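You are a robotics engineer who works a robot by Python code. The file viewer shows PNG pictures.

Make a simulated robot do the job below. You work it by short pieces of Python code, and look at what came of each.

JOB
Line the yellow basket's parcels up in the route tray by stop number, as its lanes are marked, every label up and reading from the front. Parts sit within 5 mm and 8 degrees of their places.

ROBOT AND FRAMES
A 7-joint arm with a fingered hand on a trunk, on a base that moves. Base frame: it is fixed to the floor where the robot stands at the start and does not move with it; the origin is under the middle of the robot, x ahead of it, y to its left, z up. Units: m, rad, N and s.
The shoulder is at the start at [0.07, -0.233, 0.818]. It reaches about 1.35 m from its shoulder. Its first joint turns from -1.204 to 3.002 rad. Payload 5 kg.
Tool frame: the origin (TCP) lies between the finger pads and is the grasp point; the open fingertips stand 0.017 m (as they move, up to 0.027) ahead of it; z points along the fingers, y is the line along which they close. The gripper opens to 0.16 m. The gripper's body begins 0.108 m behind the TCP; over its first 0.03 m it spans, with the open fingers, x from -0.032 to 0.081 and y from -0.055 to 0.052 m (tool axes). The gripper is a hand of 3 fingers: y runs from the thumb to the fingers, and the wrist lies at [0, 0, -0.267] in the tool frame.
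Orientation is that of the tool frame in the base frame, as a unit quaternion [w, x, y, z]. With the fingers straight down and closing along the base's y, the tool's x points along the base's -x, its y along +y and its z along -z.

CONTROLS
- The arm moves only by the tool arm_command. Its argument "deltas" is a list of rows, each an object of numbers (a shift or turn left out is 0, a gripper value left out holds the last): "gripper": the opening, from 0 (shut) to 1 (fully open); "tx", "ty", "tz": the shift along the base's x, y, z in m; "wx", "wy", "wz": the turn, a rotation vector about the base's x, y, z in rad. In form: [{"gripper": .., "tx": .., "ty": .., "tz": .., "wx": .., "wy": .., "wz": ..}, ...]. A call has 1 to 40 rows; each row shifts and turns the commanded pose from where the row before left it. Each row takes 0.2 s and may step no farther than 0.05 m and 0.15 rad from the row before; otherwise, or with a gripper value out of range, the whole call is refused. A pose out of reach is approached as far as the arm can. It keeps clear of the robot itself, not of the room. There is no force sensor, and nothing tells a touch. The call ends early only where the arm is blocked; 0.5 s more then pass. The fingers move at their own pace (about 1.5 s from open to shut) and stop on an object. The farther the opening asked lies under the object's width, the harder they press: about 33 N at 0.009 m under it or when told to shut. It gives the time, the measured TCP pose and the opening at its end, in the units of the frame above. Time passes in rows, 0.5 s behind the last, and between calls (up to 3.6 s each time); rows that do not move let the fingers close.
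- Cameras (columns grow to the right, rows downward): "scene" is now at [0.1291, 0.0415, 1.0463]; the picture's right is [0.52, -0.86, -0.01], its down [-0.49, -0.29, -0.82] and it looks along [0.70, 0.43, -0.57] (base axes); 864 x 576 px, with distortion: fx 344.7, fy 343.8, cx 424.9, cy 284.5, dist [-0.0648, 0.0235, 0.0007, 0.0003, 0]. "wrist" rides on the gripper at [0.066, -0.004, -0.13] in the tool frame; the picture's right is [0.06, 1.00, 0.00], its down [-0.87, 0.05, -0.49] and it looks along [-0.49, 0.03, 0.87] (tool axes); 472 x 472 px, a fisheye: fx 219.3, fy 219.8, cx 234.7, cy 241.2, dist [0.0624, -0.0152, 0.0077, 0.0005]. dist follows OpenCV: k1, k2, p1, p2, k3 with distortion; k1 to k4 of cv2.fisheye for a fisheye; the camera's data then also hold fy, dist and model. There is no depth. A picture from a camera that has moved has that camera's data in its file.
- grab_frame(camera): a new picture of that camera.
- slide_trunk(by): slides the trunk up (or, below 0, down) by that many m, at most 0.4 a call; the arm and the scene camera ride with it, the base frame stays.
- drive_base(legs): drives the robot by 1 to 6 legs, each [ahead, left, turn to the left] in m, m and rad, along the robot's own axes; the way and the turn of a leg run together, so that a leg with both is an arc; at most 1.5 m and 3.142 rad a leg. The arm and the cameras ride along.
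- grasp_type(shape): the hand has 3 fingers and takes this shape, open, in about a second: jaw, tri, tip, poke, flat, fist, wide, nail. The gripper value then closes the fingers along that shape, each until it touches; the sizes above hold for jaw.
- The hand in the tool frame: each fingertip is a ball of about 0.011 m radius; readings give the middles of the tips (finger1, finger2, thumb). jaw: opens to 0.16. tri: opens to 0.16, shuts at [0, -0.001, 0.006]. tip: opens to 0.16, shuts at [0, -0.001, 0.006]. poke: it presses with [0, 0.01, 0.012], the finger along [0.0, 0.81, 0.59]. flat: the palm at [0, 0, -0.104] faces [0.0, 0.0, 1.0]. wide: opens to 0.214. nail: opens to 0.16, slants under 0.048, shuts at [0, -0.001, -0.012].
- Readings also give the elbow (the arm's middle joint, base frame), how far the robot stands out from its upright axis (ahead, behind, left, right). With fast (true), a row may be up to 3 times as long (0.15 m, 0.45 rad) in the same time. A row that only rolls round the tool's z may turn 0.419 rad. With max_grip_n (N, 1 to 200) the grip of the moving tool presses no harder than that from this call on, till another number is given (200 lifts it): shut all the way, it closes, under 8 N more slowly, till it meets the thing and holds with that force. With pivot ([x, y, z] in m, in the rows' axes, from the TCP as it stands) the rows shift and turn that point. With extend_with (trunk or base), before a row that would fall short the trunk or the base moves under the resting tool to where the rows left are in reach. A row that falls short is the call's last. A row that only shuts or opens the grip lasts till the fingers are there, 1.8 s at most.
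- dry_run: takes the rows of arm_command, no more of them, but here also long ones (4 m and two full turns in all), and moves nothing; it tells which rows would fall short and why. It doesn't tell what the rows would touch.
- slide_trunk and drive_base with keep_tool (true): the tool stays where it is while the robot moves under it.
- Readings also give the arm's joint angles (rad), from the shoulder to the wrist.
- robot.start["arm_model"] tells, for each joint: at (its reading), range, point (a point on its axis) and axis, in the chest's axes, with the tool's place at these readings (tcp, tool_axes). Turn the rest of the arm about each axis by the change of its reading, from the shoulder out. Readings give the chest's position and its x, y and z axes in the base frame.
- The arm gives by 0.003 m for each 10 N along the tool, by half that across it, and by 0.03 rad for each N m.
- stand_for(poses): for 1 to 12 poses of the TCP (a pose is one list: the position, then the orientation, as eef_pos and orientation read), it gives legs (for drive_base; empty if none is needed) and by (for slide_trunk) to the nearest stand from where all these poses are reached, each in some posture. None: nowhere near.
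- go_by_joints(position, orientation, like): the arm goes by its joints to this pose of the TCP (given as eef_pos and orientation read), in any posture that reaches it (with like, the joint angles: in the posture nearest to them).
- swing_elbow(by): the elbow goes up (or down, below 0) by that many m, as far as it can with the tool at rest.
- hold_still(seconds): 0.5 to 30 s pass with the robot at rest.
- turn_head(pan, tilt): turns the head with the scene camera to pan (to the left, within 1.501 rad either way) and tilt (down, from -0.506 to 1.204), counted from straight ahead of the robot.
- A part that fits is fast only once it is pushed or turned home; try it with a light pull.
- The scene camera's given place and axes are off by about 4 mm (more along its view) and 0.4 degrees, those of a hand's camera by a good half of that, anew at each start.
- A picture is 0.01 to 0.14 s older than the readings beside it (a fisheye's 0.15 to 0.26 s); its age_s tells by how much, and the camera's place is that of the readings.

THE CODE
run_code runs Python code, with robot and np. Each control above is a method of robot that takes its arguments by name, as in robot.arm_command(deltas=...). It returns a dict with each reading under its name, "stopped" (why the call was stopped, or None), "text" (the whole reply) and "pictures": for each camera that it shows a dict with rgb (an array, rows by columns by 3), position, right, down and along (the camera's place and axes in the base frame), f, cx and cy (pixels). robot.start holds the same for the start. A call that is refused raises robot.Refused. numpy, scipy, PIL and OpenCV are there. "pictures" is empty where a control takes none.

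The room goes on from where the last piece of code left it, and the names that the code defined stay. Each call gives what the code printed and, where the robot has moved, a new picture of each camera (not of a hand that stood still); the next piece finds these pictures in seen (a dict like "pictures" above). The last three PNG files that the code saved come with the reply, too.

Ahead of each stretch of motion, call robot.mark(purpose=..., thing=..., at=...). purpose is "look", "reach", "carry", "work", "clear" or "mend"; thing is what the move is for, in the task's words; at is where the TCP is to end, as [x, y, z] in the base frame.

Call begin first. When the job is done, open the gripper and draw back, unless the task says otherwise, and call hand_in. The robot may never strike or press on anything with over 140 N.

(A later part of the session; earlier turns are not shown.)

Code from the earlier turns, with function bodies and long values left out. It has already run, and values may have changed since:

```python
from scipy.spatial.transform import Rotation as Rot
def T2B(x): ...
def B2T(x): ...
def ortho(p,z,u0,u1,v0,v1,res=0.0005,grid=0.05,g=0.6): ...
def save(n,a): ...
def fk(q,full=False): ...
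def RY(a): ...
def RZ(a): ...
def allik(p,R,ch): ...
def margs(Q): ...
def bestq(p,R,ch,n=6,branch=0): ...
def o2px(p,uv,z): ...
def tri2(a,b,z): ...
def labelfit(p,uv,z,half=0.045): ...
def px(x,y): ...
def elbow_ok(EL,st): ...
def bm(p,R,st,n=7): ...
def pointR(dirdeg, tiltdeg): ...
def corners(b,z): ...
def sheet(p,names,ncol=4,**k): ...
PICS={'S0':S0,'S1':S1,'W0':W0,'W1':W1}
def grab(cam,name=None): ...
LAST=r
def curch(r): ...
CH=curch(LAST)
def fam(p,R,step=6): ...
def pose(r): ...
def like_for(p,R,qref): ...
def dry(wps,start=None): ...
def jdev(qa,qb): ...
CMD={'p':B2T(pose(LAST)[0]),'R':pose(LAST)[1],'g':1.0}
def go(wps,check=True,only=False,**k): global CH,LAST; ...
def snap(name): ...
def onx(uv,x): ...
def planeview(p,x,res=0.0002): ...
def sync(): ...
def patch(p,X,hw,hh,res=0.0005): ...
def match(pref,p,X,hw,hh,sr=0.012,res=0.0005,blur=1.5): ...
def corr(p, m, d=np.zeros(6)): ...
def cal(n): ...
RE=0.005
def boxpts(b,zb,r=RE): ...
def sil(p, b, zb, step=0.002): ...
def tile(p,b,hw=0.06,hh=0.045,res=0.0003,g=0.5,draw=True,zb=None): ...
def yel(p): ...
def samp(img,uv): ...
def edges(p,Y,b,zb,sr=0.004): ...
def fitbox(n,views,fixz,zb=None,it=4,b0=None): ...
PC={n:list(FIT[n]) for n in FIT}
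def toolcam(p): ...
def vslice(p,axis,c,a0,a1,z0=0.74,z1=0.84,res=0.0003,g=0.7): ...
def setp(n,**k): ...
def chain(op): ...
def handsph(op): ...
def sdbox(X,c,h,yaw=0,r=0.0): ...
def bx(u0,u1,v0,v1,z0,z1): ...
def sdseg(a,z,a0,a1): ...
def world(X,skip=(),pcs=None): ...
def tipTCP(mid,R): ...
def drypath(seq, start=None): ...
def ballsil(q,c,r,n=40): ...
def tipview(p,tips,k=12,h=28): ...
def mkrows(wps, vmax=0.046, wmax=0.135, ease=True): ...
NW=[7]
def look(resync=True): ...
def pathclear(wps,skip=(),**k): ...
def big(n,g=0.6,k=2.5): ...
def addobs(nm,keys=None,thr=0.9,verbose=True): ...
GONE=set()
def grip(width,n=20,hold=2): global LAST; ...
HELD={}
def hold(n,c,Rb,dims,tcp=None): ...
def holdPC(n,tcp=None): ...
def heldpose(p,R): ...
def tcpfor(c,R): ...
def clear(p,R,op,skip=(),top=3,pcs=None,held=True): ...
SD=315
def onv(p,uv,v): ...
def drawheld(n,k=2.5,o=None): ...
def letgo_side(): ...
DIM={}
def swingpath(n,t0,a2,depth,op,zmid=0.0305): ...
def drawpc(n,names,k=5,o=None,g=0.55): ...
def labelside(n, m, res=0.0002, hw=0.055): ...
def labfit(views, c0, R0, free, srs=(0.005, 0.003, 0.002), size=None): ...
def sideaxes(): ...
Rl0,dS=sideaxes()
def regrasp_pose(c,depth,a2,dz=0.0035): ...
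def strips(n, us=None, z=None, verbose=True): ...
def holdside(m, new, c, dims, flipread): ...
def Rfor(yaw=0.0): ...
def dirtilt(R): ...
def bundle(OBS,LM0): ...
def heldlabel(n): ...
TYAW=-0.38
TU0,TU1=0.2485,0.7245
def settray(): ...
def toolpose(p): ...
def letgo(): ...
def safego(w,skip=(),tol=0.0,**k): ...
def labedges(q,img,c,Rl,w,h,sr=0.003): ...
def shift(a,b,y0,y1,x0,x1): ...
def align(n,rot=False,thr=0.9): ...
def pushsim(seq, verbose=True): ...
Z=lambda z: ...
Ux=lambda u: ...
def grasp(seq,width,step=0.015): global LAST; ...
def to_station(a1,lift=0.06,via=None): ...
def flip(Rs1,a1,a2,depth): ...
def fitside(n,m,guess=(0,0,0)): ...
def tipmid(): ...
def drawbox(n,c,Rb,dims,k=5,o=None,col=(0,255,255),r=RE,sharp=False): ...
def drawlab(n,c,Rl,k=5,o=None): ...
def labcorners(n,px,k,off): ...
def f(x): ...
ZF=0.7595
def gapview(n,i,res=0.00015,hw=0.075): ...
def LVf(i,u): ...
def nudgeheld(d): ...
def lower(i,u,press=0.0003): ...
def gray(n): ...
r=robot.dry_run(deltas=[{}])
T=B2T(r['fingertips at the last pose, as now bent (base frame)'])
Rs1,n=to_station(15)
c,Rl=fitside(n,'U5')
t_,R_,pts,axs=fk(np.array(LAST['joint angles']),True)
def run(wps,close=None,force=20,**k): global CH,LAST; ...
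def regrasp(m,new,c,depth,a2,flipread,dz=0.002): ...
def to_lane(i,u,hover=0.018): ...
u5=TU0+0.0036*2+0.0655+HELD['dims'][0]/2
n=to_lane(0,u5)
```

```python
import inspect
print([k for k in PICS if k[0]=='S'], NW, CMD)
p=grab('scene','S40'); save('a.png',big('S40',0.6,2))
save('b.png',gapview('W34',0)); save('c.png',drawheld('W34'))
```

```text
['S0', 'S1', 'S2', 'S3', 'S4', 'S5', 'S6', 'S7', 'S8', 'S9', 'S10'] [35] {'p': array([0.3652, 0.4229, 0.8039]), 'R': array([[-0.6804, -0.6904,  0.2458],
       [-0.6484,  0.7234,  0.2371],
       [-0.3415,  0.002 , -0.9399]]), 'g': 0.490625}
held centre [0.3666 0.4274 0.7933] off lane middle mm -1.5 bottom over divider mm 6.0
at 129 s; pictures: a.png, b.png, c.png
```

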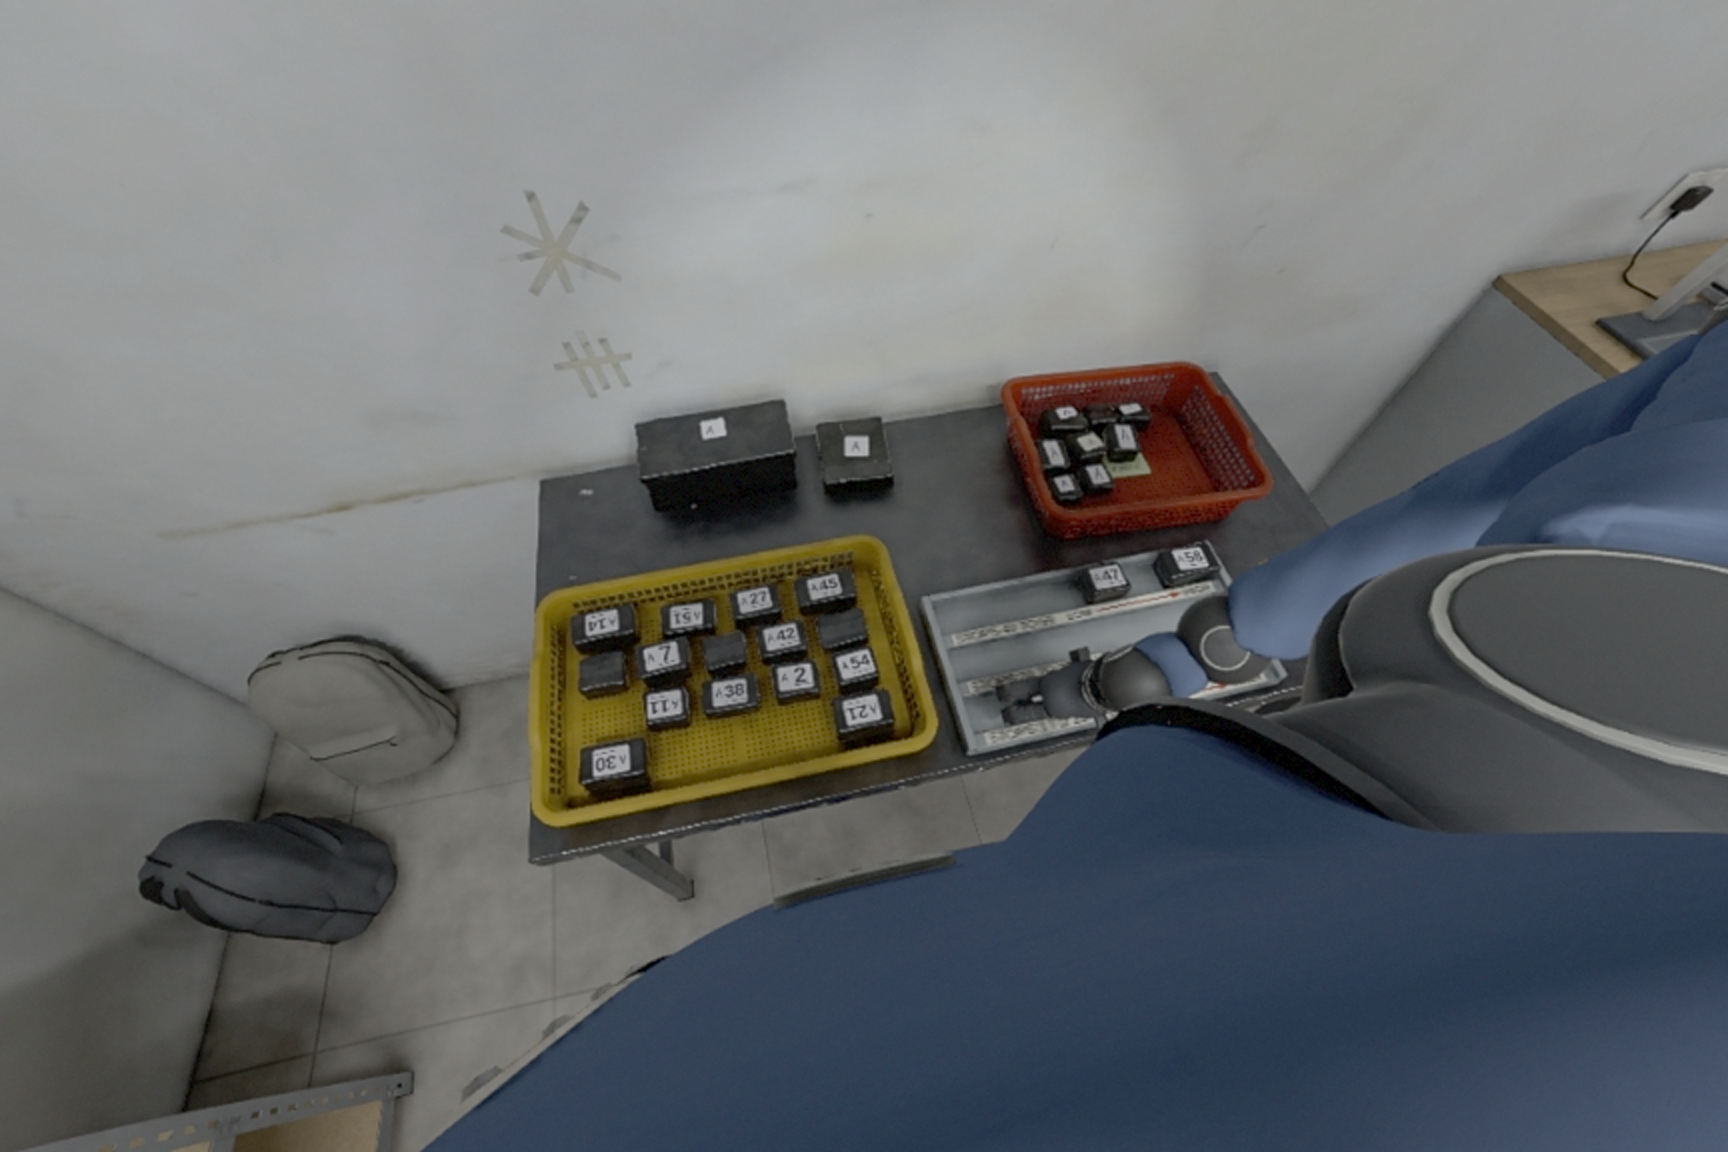

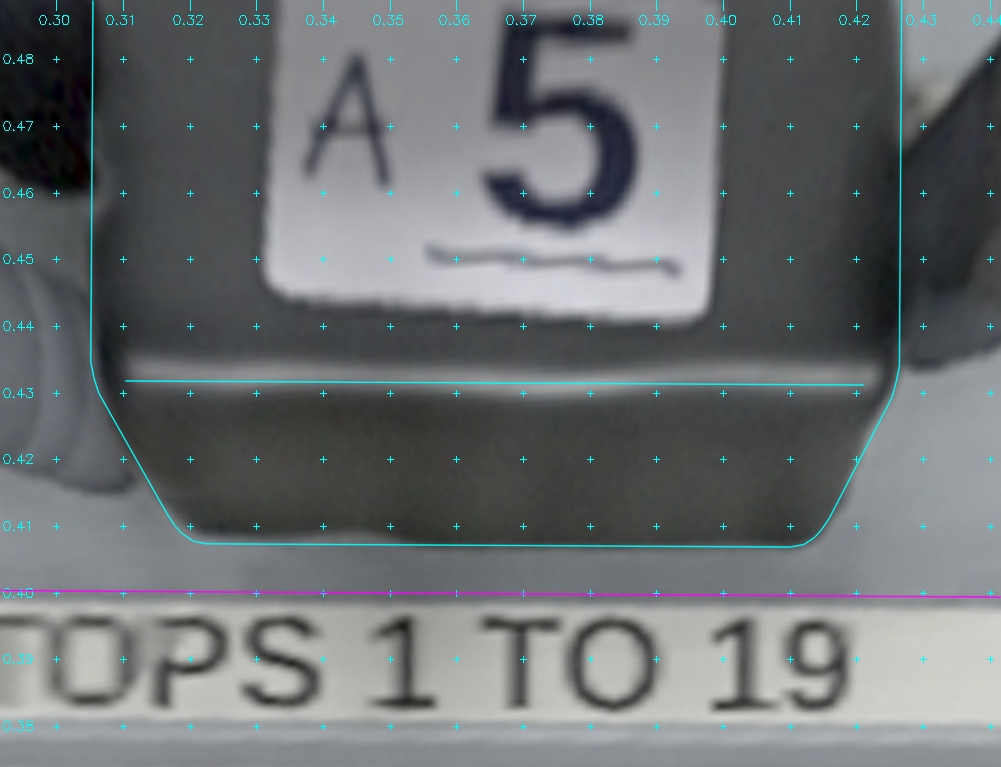

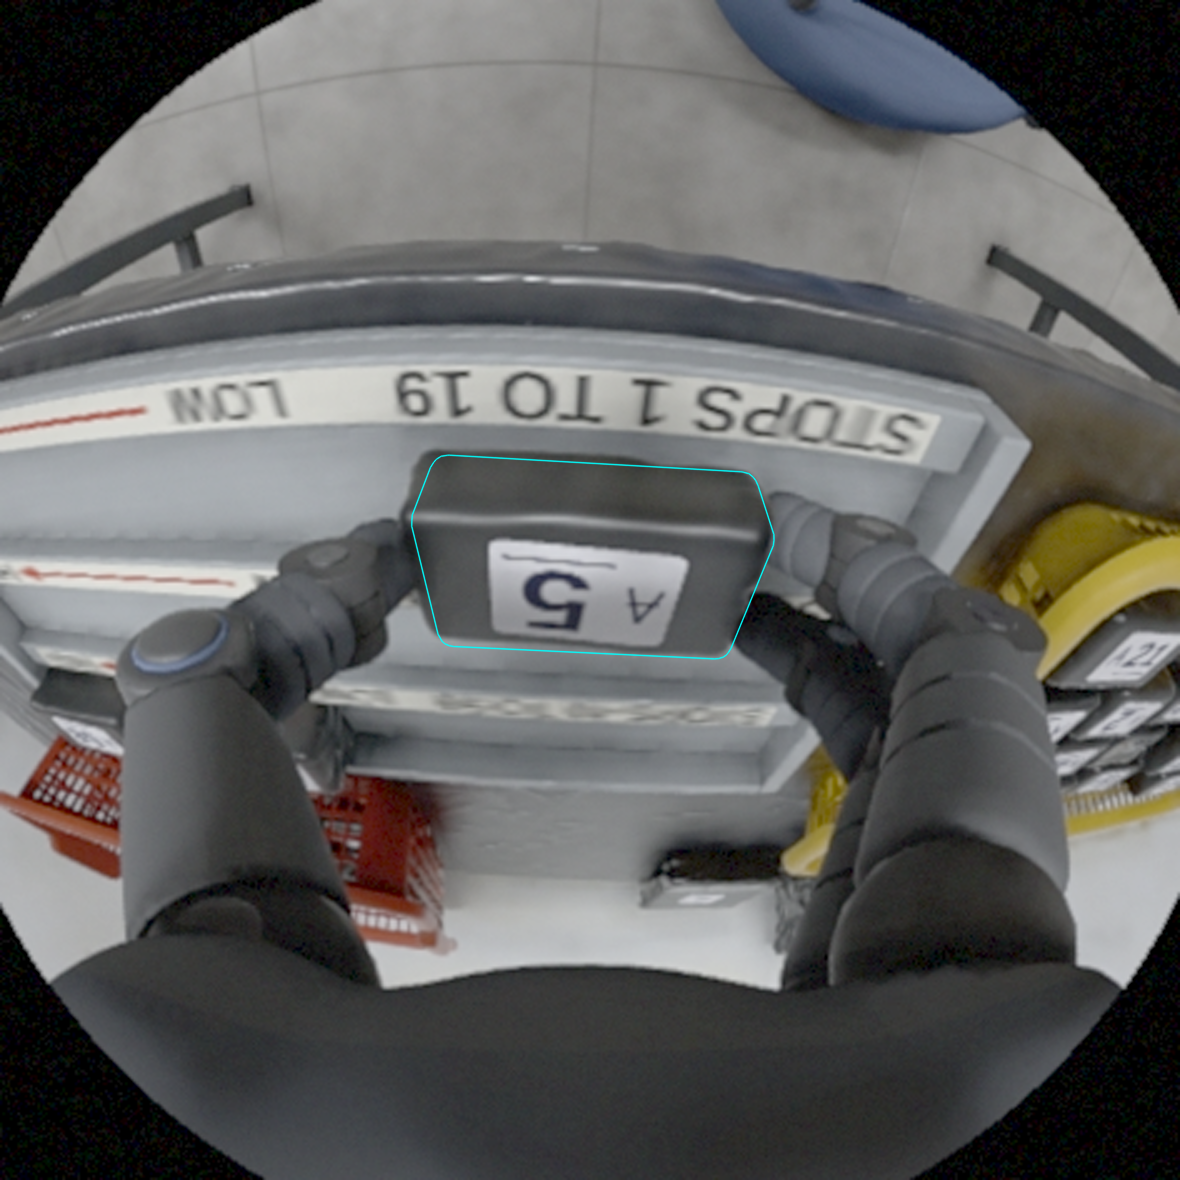

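```python
_LVf=LVf
def LVf(i,u): return _LVf(i,u)-(0.0005 if i==0 else 0)
robot.mark(purpose='carry',thing='parcel 5',at=T2B(tcpfor([u5,LVf(0,u5),ZF+HELD['dims'][2]/2],Rfor(TYAW))).round(3).tolist())
lower(0,u5); n=look(); addobs(n,thr=0.85); align(n); heldlabel(n)
save('a.png',drawheld(n)); save('b.png',gapview(n,0))
```

```text
to go mm [ -1.1   1.  -19.3]
([(-0.3, 'trayfloor', 'held', 3), (1.6, 'div1', 'f10', 3), (2.6, 'div2', 'held', 1), (9.2, 'table', 'held', 3)], 4)
t 130.8 rows 5 at [0.3635 0.4257 0.7872] grip 0.0854 tips [[15.0, 52.0, 6.1], [-15.7, 53.1, 5.6], [-0.2, -56.1, 4.7]] q [ 0.91  1.36 -2.18  2.23  0.03 -0.92  0.3 ] 
W35 tcp by camera [0.3634 0.4245 0.7872] off mm [-0.7  0.6  2.6] deg [ 0.01 -0.24  0.14]
W35  ('lab', 2) 0.87 [-4.3  2.5]; ('L', 0) 0.94 [-2.3  1.2];
aligned by mm [ 1.3 -0.5 -1. ] with 2 marks, rms px 0.13
label at [0.3659 0.4284 0.7903] off model mm [ 1.1 -0.6 -0.9] turn deg [ 0.   0.2 -2.9] [[6, 4, 0, 12]]
held centre [0.3661 0.4285 0.7756] off lane middle mm 0.1 bottom over divider mm -11.7
at 131 s; pictures: scene, wrist, a.png, b.png
```

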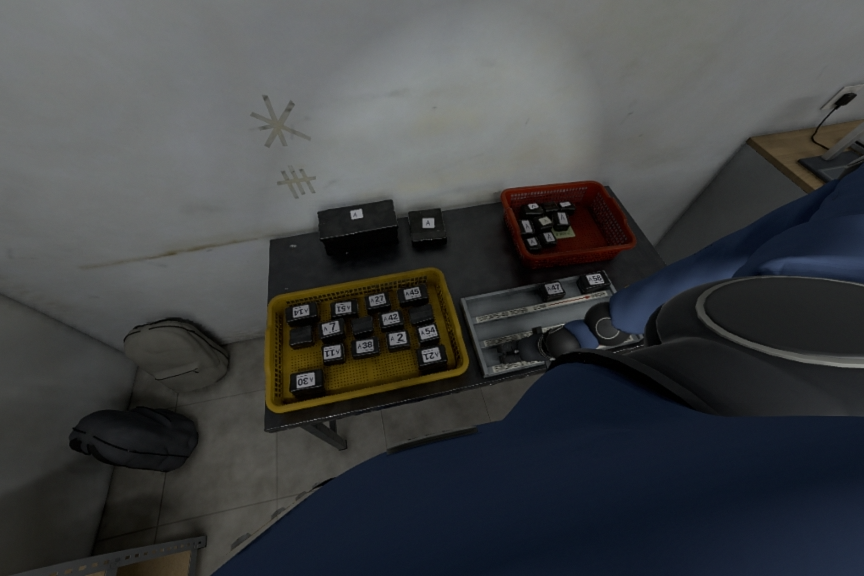

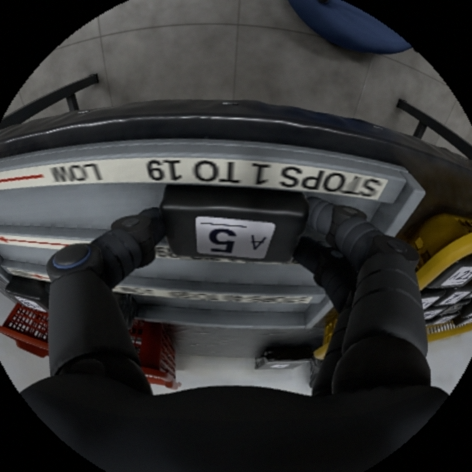

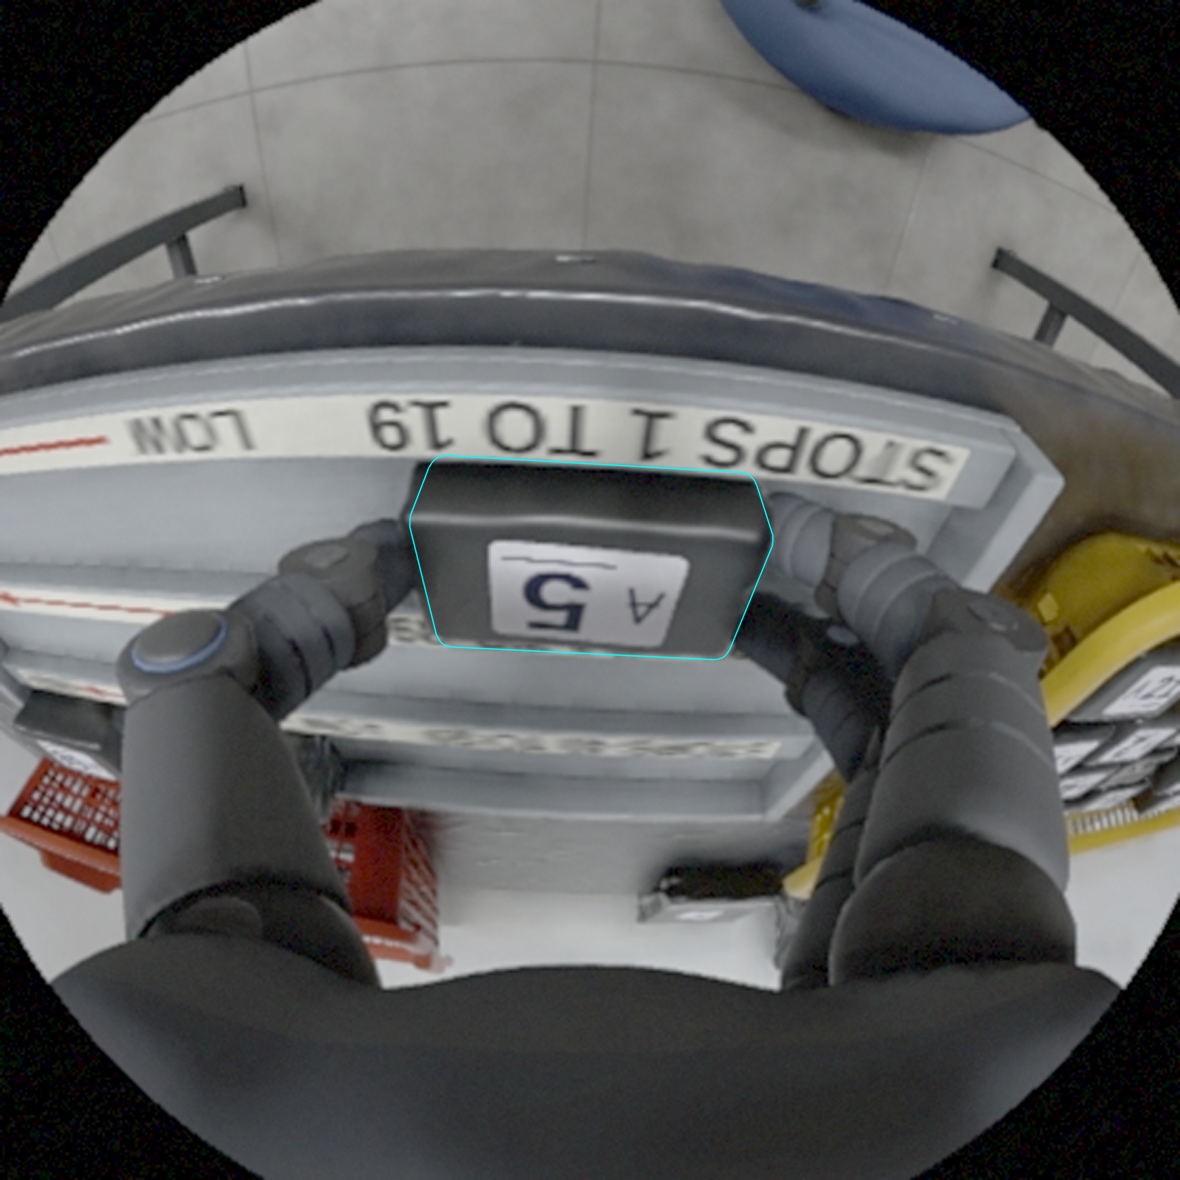

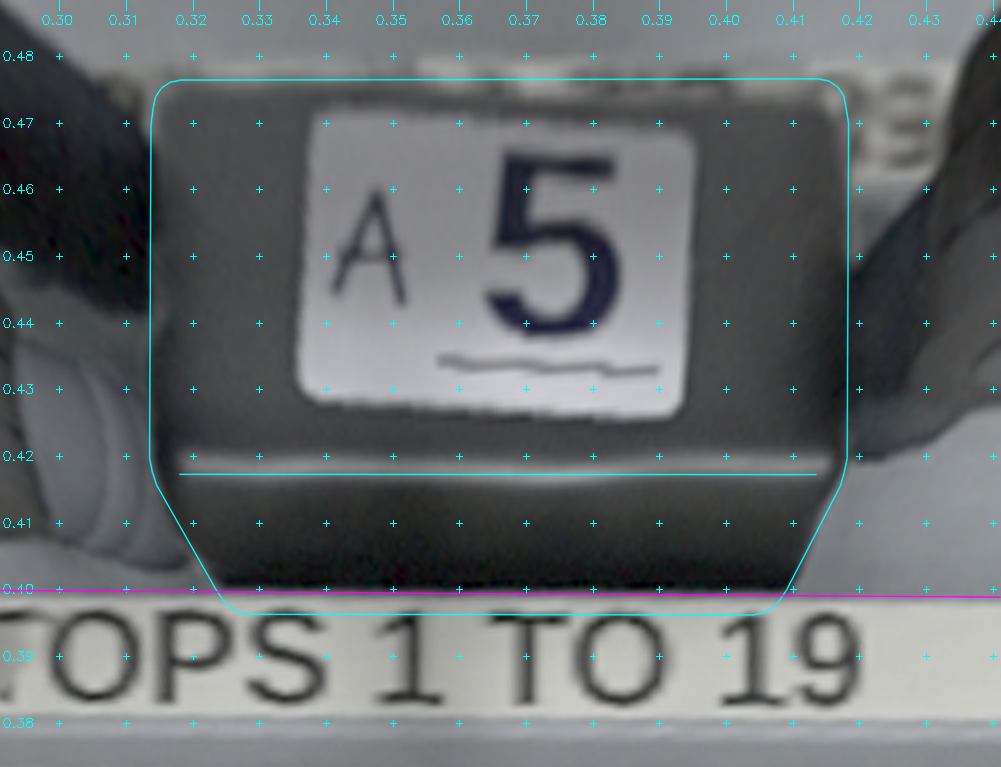

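```python
def hoverpose(n,d=270,tilt=0,h=0.035,depth=0.006):
    b=PC[n]; R=pointR(d+b[2],tilt); pg=tipTCP([b[0],b[1],b[5]-depth],R); return pg,R
p0=CMD['p'].copy(); R0=CMD['R']; L=HELD['dims'][0]
pg,Rp=hoverpose(42)
robot.mark(purpose='clear',thing='parcel 5',at=T2B(p0+Z(0.04)).round(3).tolist())
grip(L+0.008); letgo(); print(PC[5])
w=[(p0+Z(0.035),R0,None,0.025),(p0+[-0.05,0.02,0.08],pointR(270,-14),None),((0.09,0.575,0.868),pointR(272,-2),0.080),(pg+Z(0.055),Rp,0.080),(pg+Z(0.032),Rp,None,0.025)]
print(go(w,only=True))
robot.mark(purpose='reach',thing='parcel 42',at=T2B(pg).round(3).tolist())
safego(w); n=look(); addobs(n); align(n)
save('a.png',drawpc(n,[42,'U2','U3',2,27,45],k=3.5))
```

```text
t 131.7 grip 0.0944 tips [[0.0147, 0.058, 0.0061], [-0.0144, 0.0583, 0.0061], [-0.0006, -0.0604, 0.005]] 
[np.float64(0.3660921368210933), np.float64(0.4284679494163157), np.float64(-0.243793940159877), np.float64(0.0886), np.float64(0.0525), np.float64(0.7889999999999999)]
every row is in reach
clear ([(3.1, 5, 'th0', 0), (6.3, 'div1', 'f10', 0), (13.6, 'trayfloor', 'f10', 0), (16.6, 'div2', 'f20', 0)], 13)
t 135.5 rows 13 at [0.0142 0.6064 0.8172] err mm [-0.5 -0.1 -1.2] deg [-0.1  0.3  0.1] grip 0.0796 q [ 1.25  0.59 -1.91  1.86 -1.14 -0.41  1.4 ] elbow [0.4  0.62 1.35] 
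W36 tcp by camera [0.0125 0.6055 0.8162] off mm [-2.2 -1.  -2.3] deg [-0.05  0.12 -0.11]
W36  ('lab', 27) 0.95 [ 1.2 -1.4]; ('lab', 42) 0.97 [ 1.  -1.2]; ('lab', 11) 0.97 [ 2.  -0.9]; ('lab', 38) 0.97 [ 1. -1.]; ('lab', 2) 0.97 [ 0.9 -1. ]; ('lab', 54) 0.96 [ 0.7 -1.1];
aligned by mm [-0.9  1.   0.4] with 6 marks, rms px 0.12
at 136 s; pictures: scene, wrist, a.png
```

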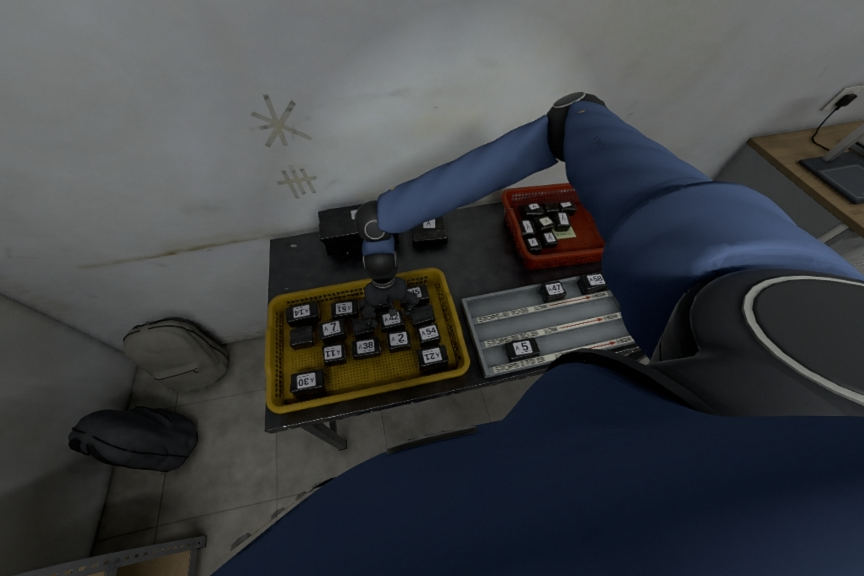

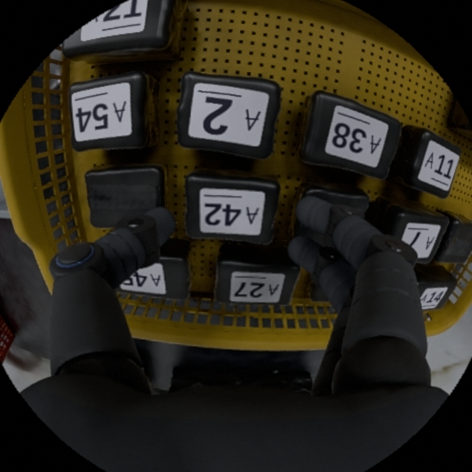

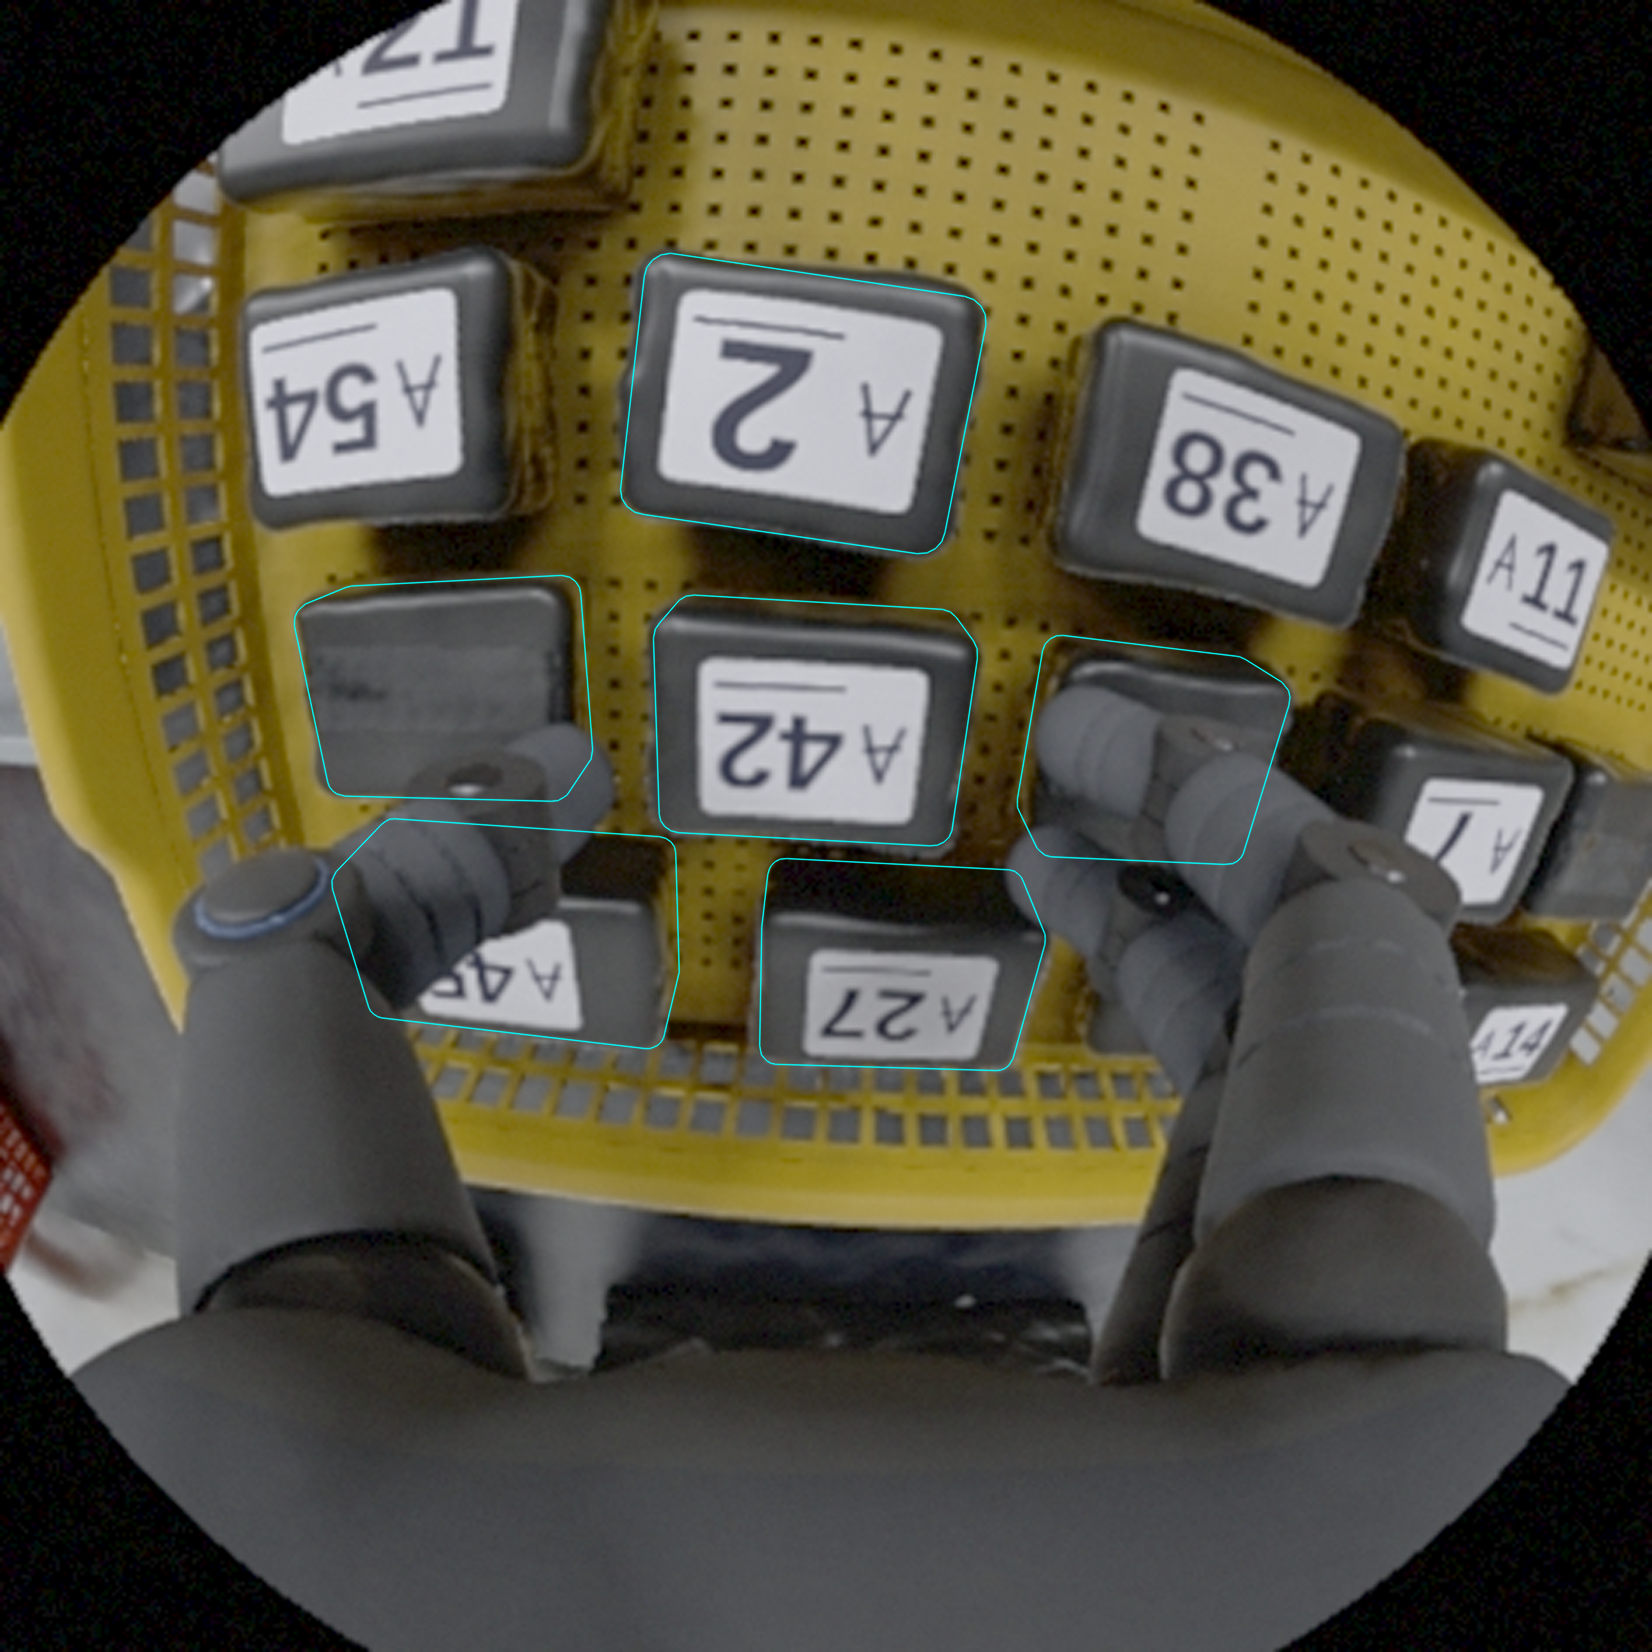

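```python
save('a.png',ortho(cal('W36'),0.783,-0.12,0.16,0.555,0.66,res=0.00018,grid=0.01,g=0.5))
b=PC[42]; L=b[3]; print(CMD['p'],RE)
def T(du,z,dv=0): return tipTCP([b[0]+du,b[1]+dv,z],Rp)
for seq in ([(CMD['p'],CMD['R'],0.080),(T(0,0.797),Rp,L+0.003),(T(0,0.7806),Rp,L+0.003)],
            [(CMD['p'],CMD['R'],0.080),(T(0,0.797),Rp,L+0.002),(T(0,0.788),Rp,L+0.002),(T(-0.0055,0.7875),Rp,L+0.010),(T(-0.002,0.7806),Rp,L+0.003)]):
    o=pushsim(seq); print({k:round((o[k][0]-PC[k][0])*1000,1) for k in o if abs(o[k][0]-PC[k][0])>1e-5})
```

```text
[0.0116 0.6065 0.8166] 0.005
  leg (1, 'U2', 'f1') pushed -5.2 mm, steepest contact 48 deg, leg dz -16 mm
  leg (1, 'U3', 'th') pushed 2.8 mm, steepest contact 31 deg, leg dz -16 mm
  static {}
{'U2': np.float64(-5.2), 'U3': np.float64(2.8)}
  leg (2, 'U2', 'f1') pushed -7.4 mm, steepest contact 41 deg, leg dz -1 mm
  leg (3, 42, 'th') pushed -0.8 mm, steepest contact 16 deg, leg dz -7 mm
  leg (3, 'U3', 'th') pushed 0.8 mm, steepest contact 31 deg, leg dz -7 mm
  static {}
{'U2': np.float64(-7.4), 42: np.float64(-0.8), 'U3': np.float64(0.8)}
at 136 s; pictures: a.png
```

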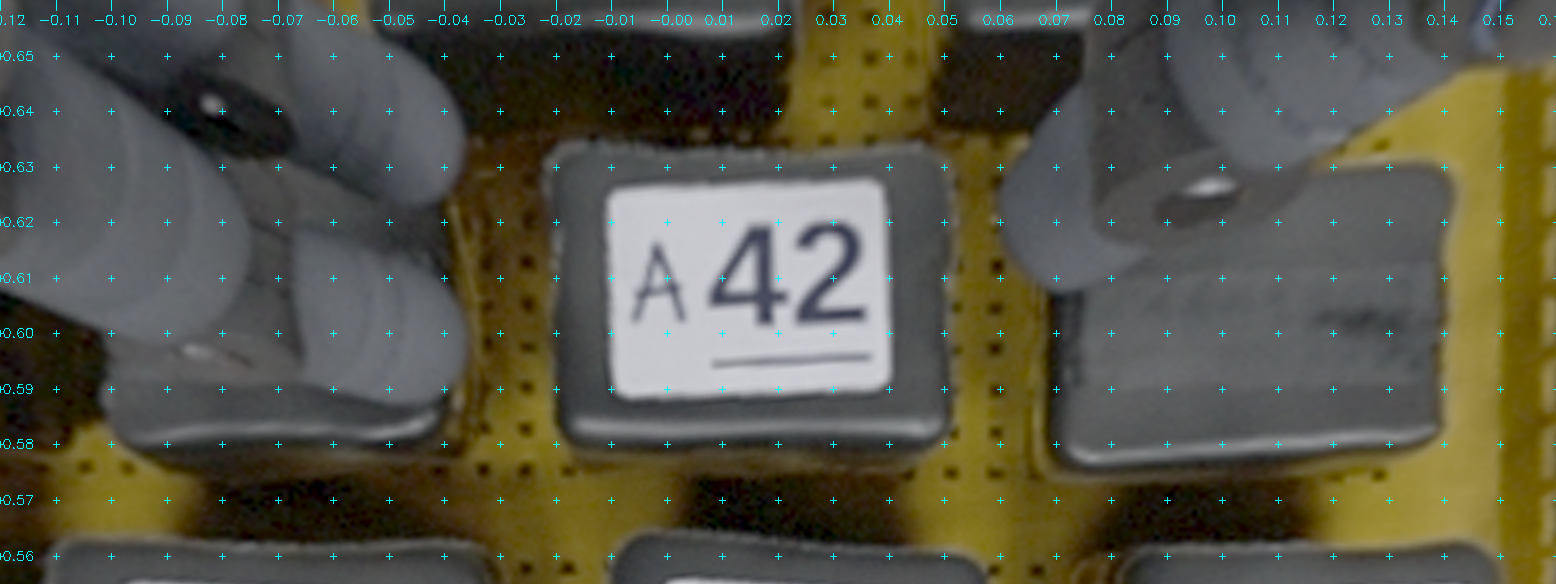

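```python
setp('U3',u=0.1065,v=0.6045,L=0.0695)
seq=[(CMD['p'],CMD['R'],0.080),(T(0,0.799),Rp,L+0.002),(T(0,0.788),Rp,L+0.002),(T(-0.009,0.7875),Rp,L+0.010),(T(-0.0033,0.7806),Rp,L+0.003)]
o=pushsim(seq); print({k:round((o[k][0]-PC[k][0])*1000,1) for k in o if abs(o[k][0]-PC[k][0])>1e-5})
robot.mark(purpose='reach',thing='parcel 42',at=T2B(seq[-1][0]).round(3).tolist())
r=run([seq[1]+(0.02,),seq[2]+(0.008,),seq[3]+(0.006,),None,seq[4]+(0.006,)],close=L-0.009)
for k in o: PC[k][0]=o[k][0]
GONE.add(('lab',42))
n=look(); addobs(n); align(n); holdPC(42); heldlabel(n)
save('a.png',drawpc(n,['U2','U3'],k=3.5,o=drawheld(n,3.5)))
```

```text
leg (2, 'U2', 'f1') pushed -11.0 mm, steepest contact 41 deg, leg dz -1 mm
  leg (2, 42, 'th') pushed -3.4 mm, steepest contact 21 deg, leg dz -1 mm
  leg (3, 'U3', 'th') pushed 1.0 mm, steepest contact 32 deg, leg dz -7 mm
  static {}
{'U2': np.float64(-11.0), 42: np.float64(-3.4), 'U3': np.float64(1.0)}
t 138.2 rows 11 at [0.0143 0.6092 0.7876] grip 0.0663 tips [[15.0, 44.7, 5.5], [-15.0, 43.9, 5.9], [0.7, -43.7, 3.6]] q [ 1.21  0.58 -1.91  1.81 -1.1  -0.42  1.35] 
W37 tcp by camera [0.0123 0.6072 0.7865] off mm [0.9 0.7 0.1] deg [-0.15  0.16  0.02]
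W37  ('lab', 14) 0.92 [-1.8  0.3]; ('lab', 7) 0.93 [-1.7  0.2]; ('lab', 38) 0.94 [-0.6 -0.4]; ('lab', 2) 0.95 [ 0.2 -0.2]; ('lab', 54) 0.94 [ 1.  -0.1];
aligned by mm [-0.1  0.2 -1. ] with 5 marks, rms px 0.1
held 42 centre in tool mm [ 0.9  0.9 15.8] dims [0.0705 0.052  0.0336]
label at [0.013  0.6067 0.7875] off model mm [ 1.7  0.4 -0.1] turn deg [-0.1  0.2  2.7] [[12, 12, 12, 12]]
at 138 s; pictures: scene, wrist, a.png
```

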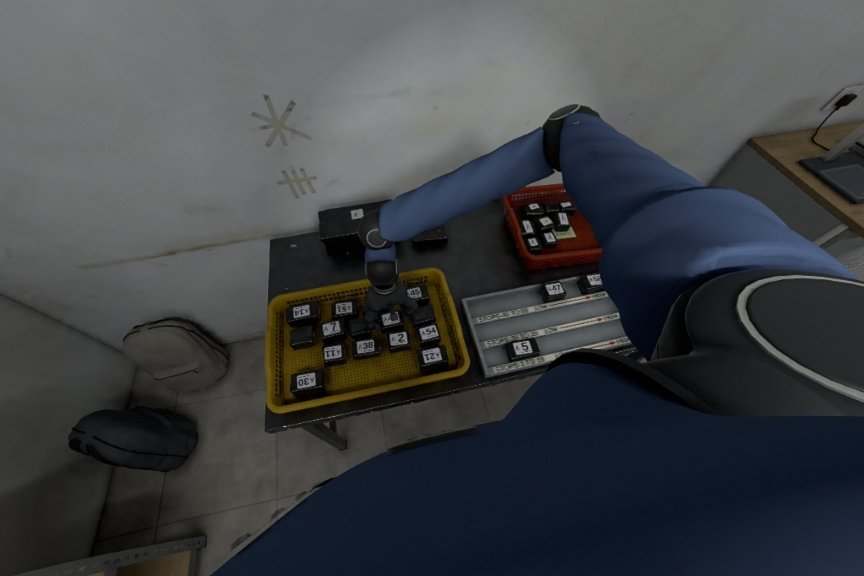

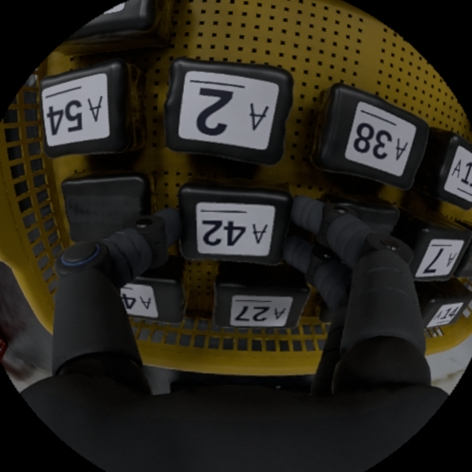

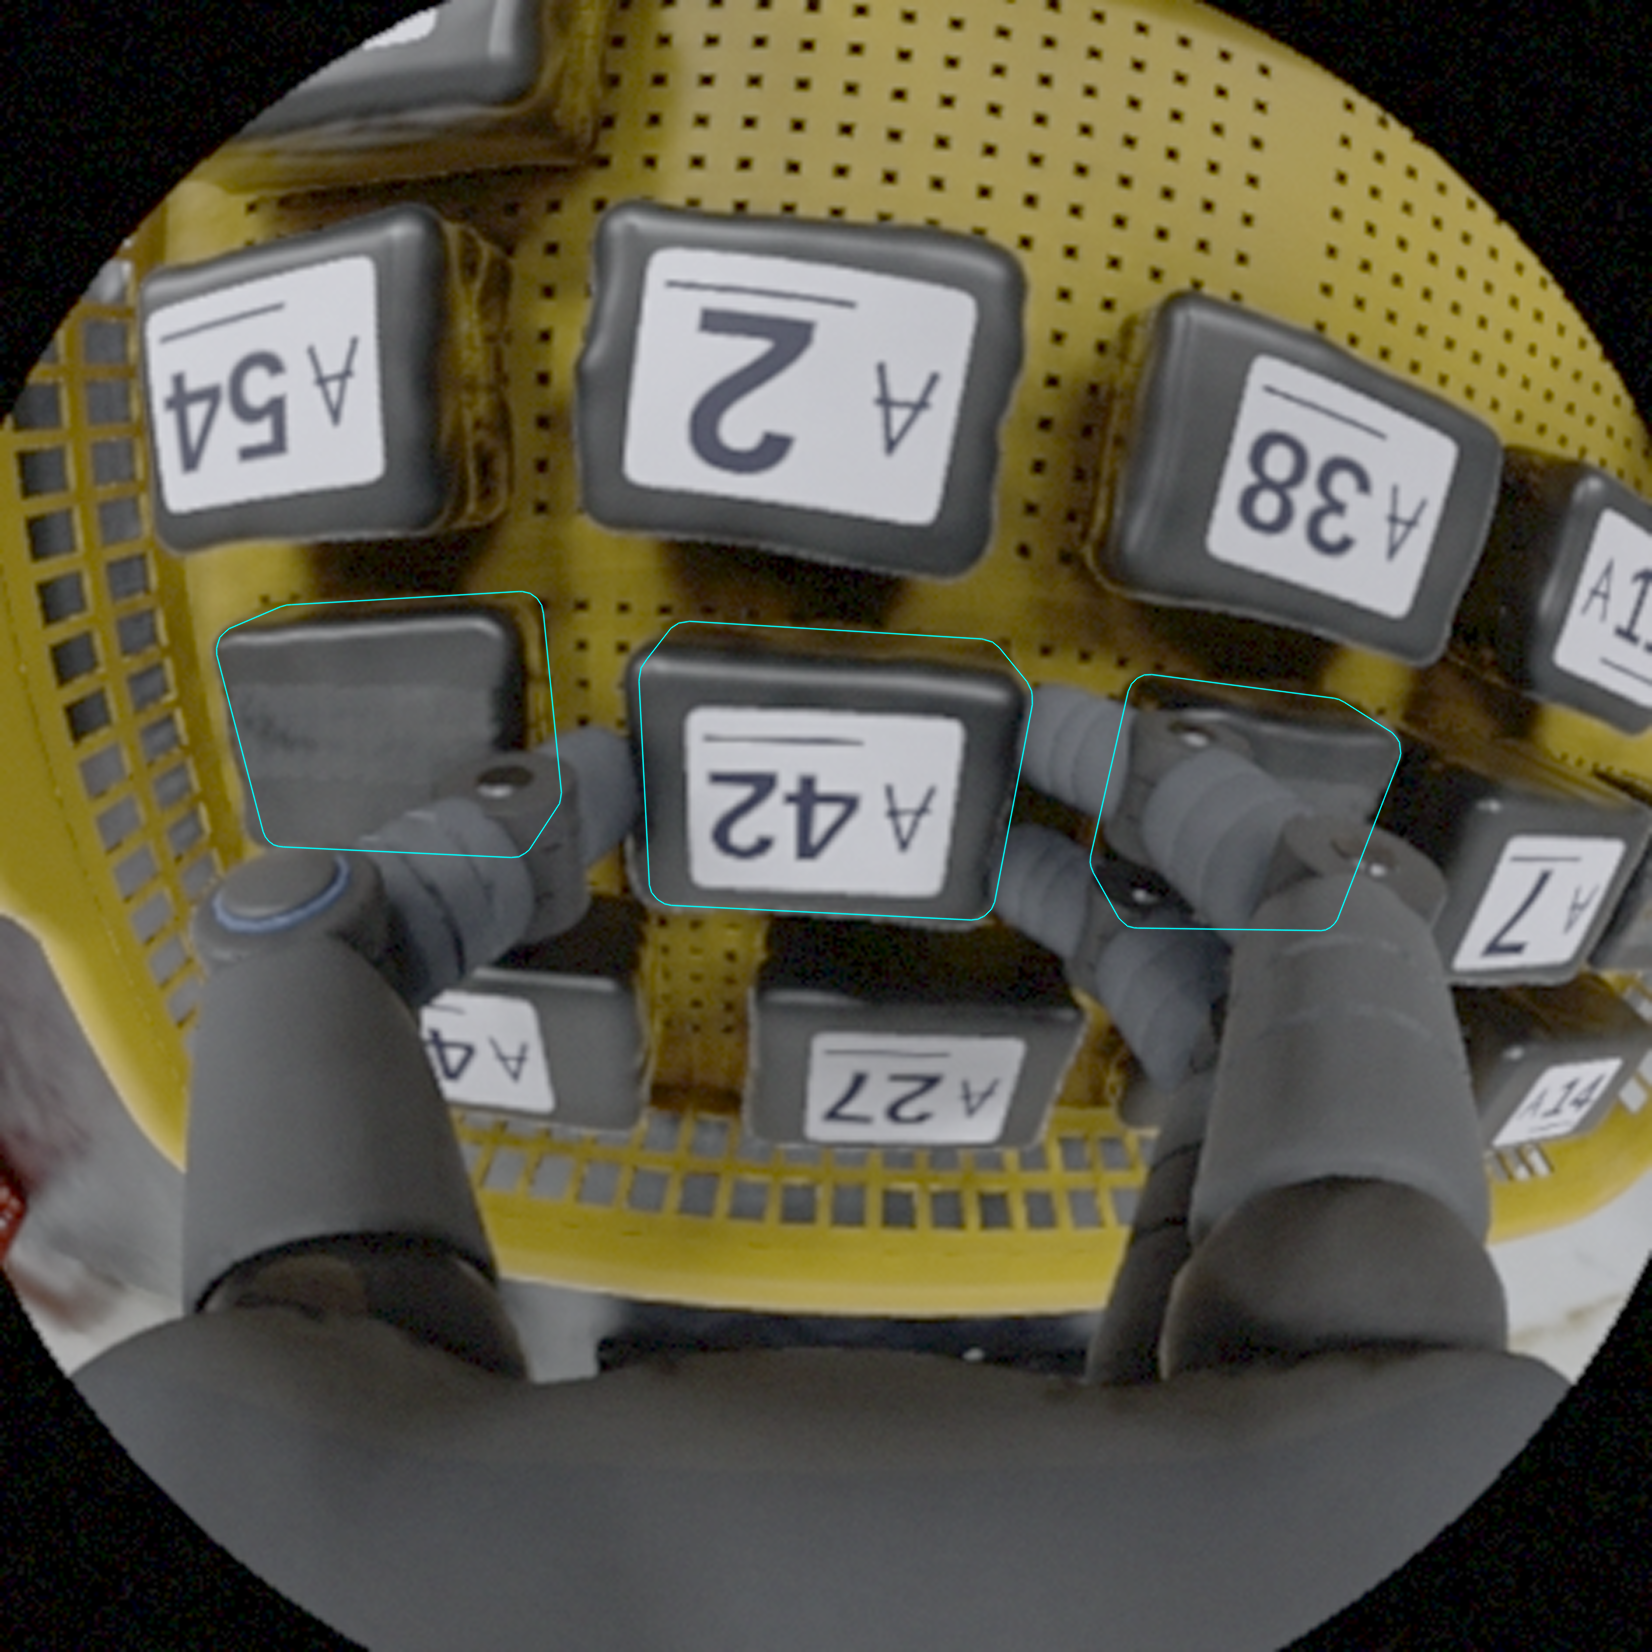

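```python
nudgeheld([0.001,0.0005,0]); HELD['dims'][0]=0.0695
def carry(i,u,hover=0.018,zc=0.875,mids=None,lift=0.045,dv=None,tol=0.3):
    Rf=Rfor(TYAW); pf=tcpfor([u,LVf(i,u),ZF+HELD['dims'][2]/2],Rf); p0=CMD['p'].copy(); R0=CMD['R']
    dv=(-0.0025 if i==2 else 0) if dv is None else dv; ph=pf+[0,dv,hover]
    print('end pose',dirtilt(Rf),pf.round(4),'fingers there:',clear(pf,Rf,CMD['g']*0.16+0.014,held=False))
    rv=Rot.from_matrix(Rf@R0.T).as_rotvec(); Ri=lambda f:Rot.from_rotvec(rv*f).as_matrix()@R0
    d=ph-p0; d[2]=0; e=d/np.linalg.norm(d); D=np.linalg.norm(d)
    a=p0+e*0.03; a[2]=zc; b_=ph-e*0.025; b_[2]=zc-0.005
    w=[(p0+Z(lift),R0,None,0.028)]+(mids if mids is not None else [(a,Ri(0.1),None),(b_,Ri(0.95),None)])+[(ph+Z(0.028),Rf,None),(ph,Rf,None,0.02)]
    robot.mark(purpose='carry',thing='parcel %s'%HELD['n'],at=T2B(pf).round(3).tolist())
    safego(w,tol=tol); n=look(); addobs(n,thr=0.85); align(n); return n
n=carry(2,0.314,tol=0.8); heldlabel(n)
save('a.png',drawheld(n,3.5)); save('b.png',gapview(n,2,hw=0.09))
```

```text
end pose (np.float64(269.6), np.float64(0.1)) [0.3139 0.5895 0.7921] fingers there: [(1.8, 'back', 'f20'), (2.7, 'endL', 'f10'), (9.6, 'div3', 'f10')]
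clear ([(4.8, 'back', 'held', 12), (5.9, 'div3', 'held', 12), (9.5, 'U3', 'th0', 0), (11.3, 'bfloor', 'held', 0)], 13)
t 141.2 rows 13 at [0.3154 0.5878 0.8103] err mm [1.5 0.9 0.2] deg [-0.1 -0.1  0.3] grip 0.0663 q [ 1.22  1.13 -1.96  1.97 -0.95 -0.4   0.95] elbow [0.65 0.46 1.41] 
W38 tcp by camera [0.3144 0.5862 0.8098] off mm [ 0.5 -0.7 -0.3] deg [0.09 0.01 0.19]
W38  ('lab', 27) 0.95 [ 9.6 -4.8]; ('lab', 54) 0.94 [ 7.1 -0.9]; ('L', 1) 0.94 [1.6 0.9]; ('L', 2) 0.88 [ 1.3 -1.6]; ('LOW', 2) 0.91 [-4.3 -1.4]; ('tail', 2) 0.92 [-5.3 -1.4];
aligned by mm [-0.3  0.7  4.5] with 6 marks, rms px 0.21
label at [0.315  0.5863 0.8159] off model mm [0.6 0.5 5.1] turn deg [-0.1  0.   0.5] [[12, 12, 12, 12]]
held centre [0.3141 0.5865 0.7985] off lane middle mm -2.5 bottom over divider mm 9.2
at 141 s; pictures: scene, wrist, a.png, b.png
```

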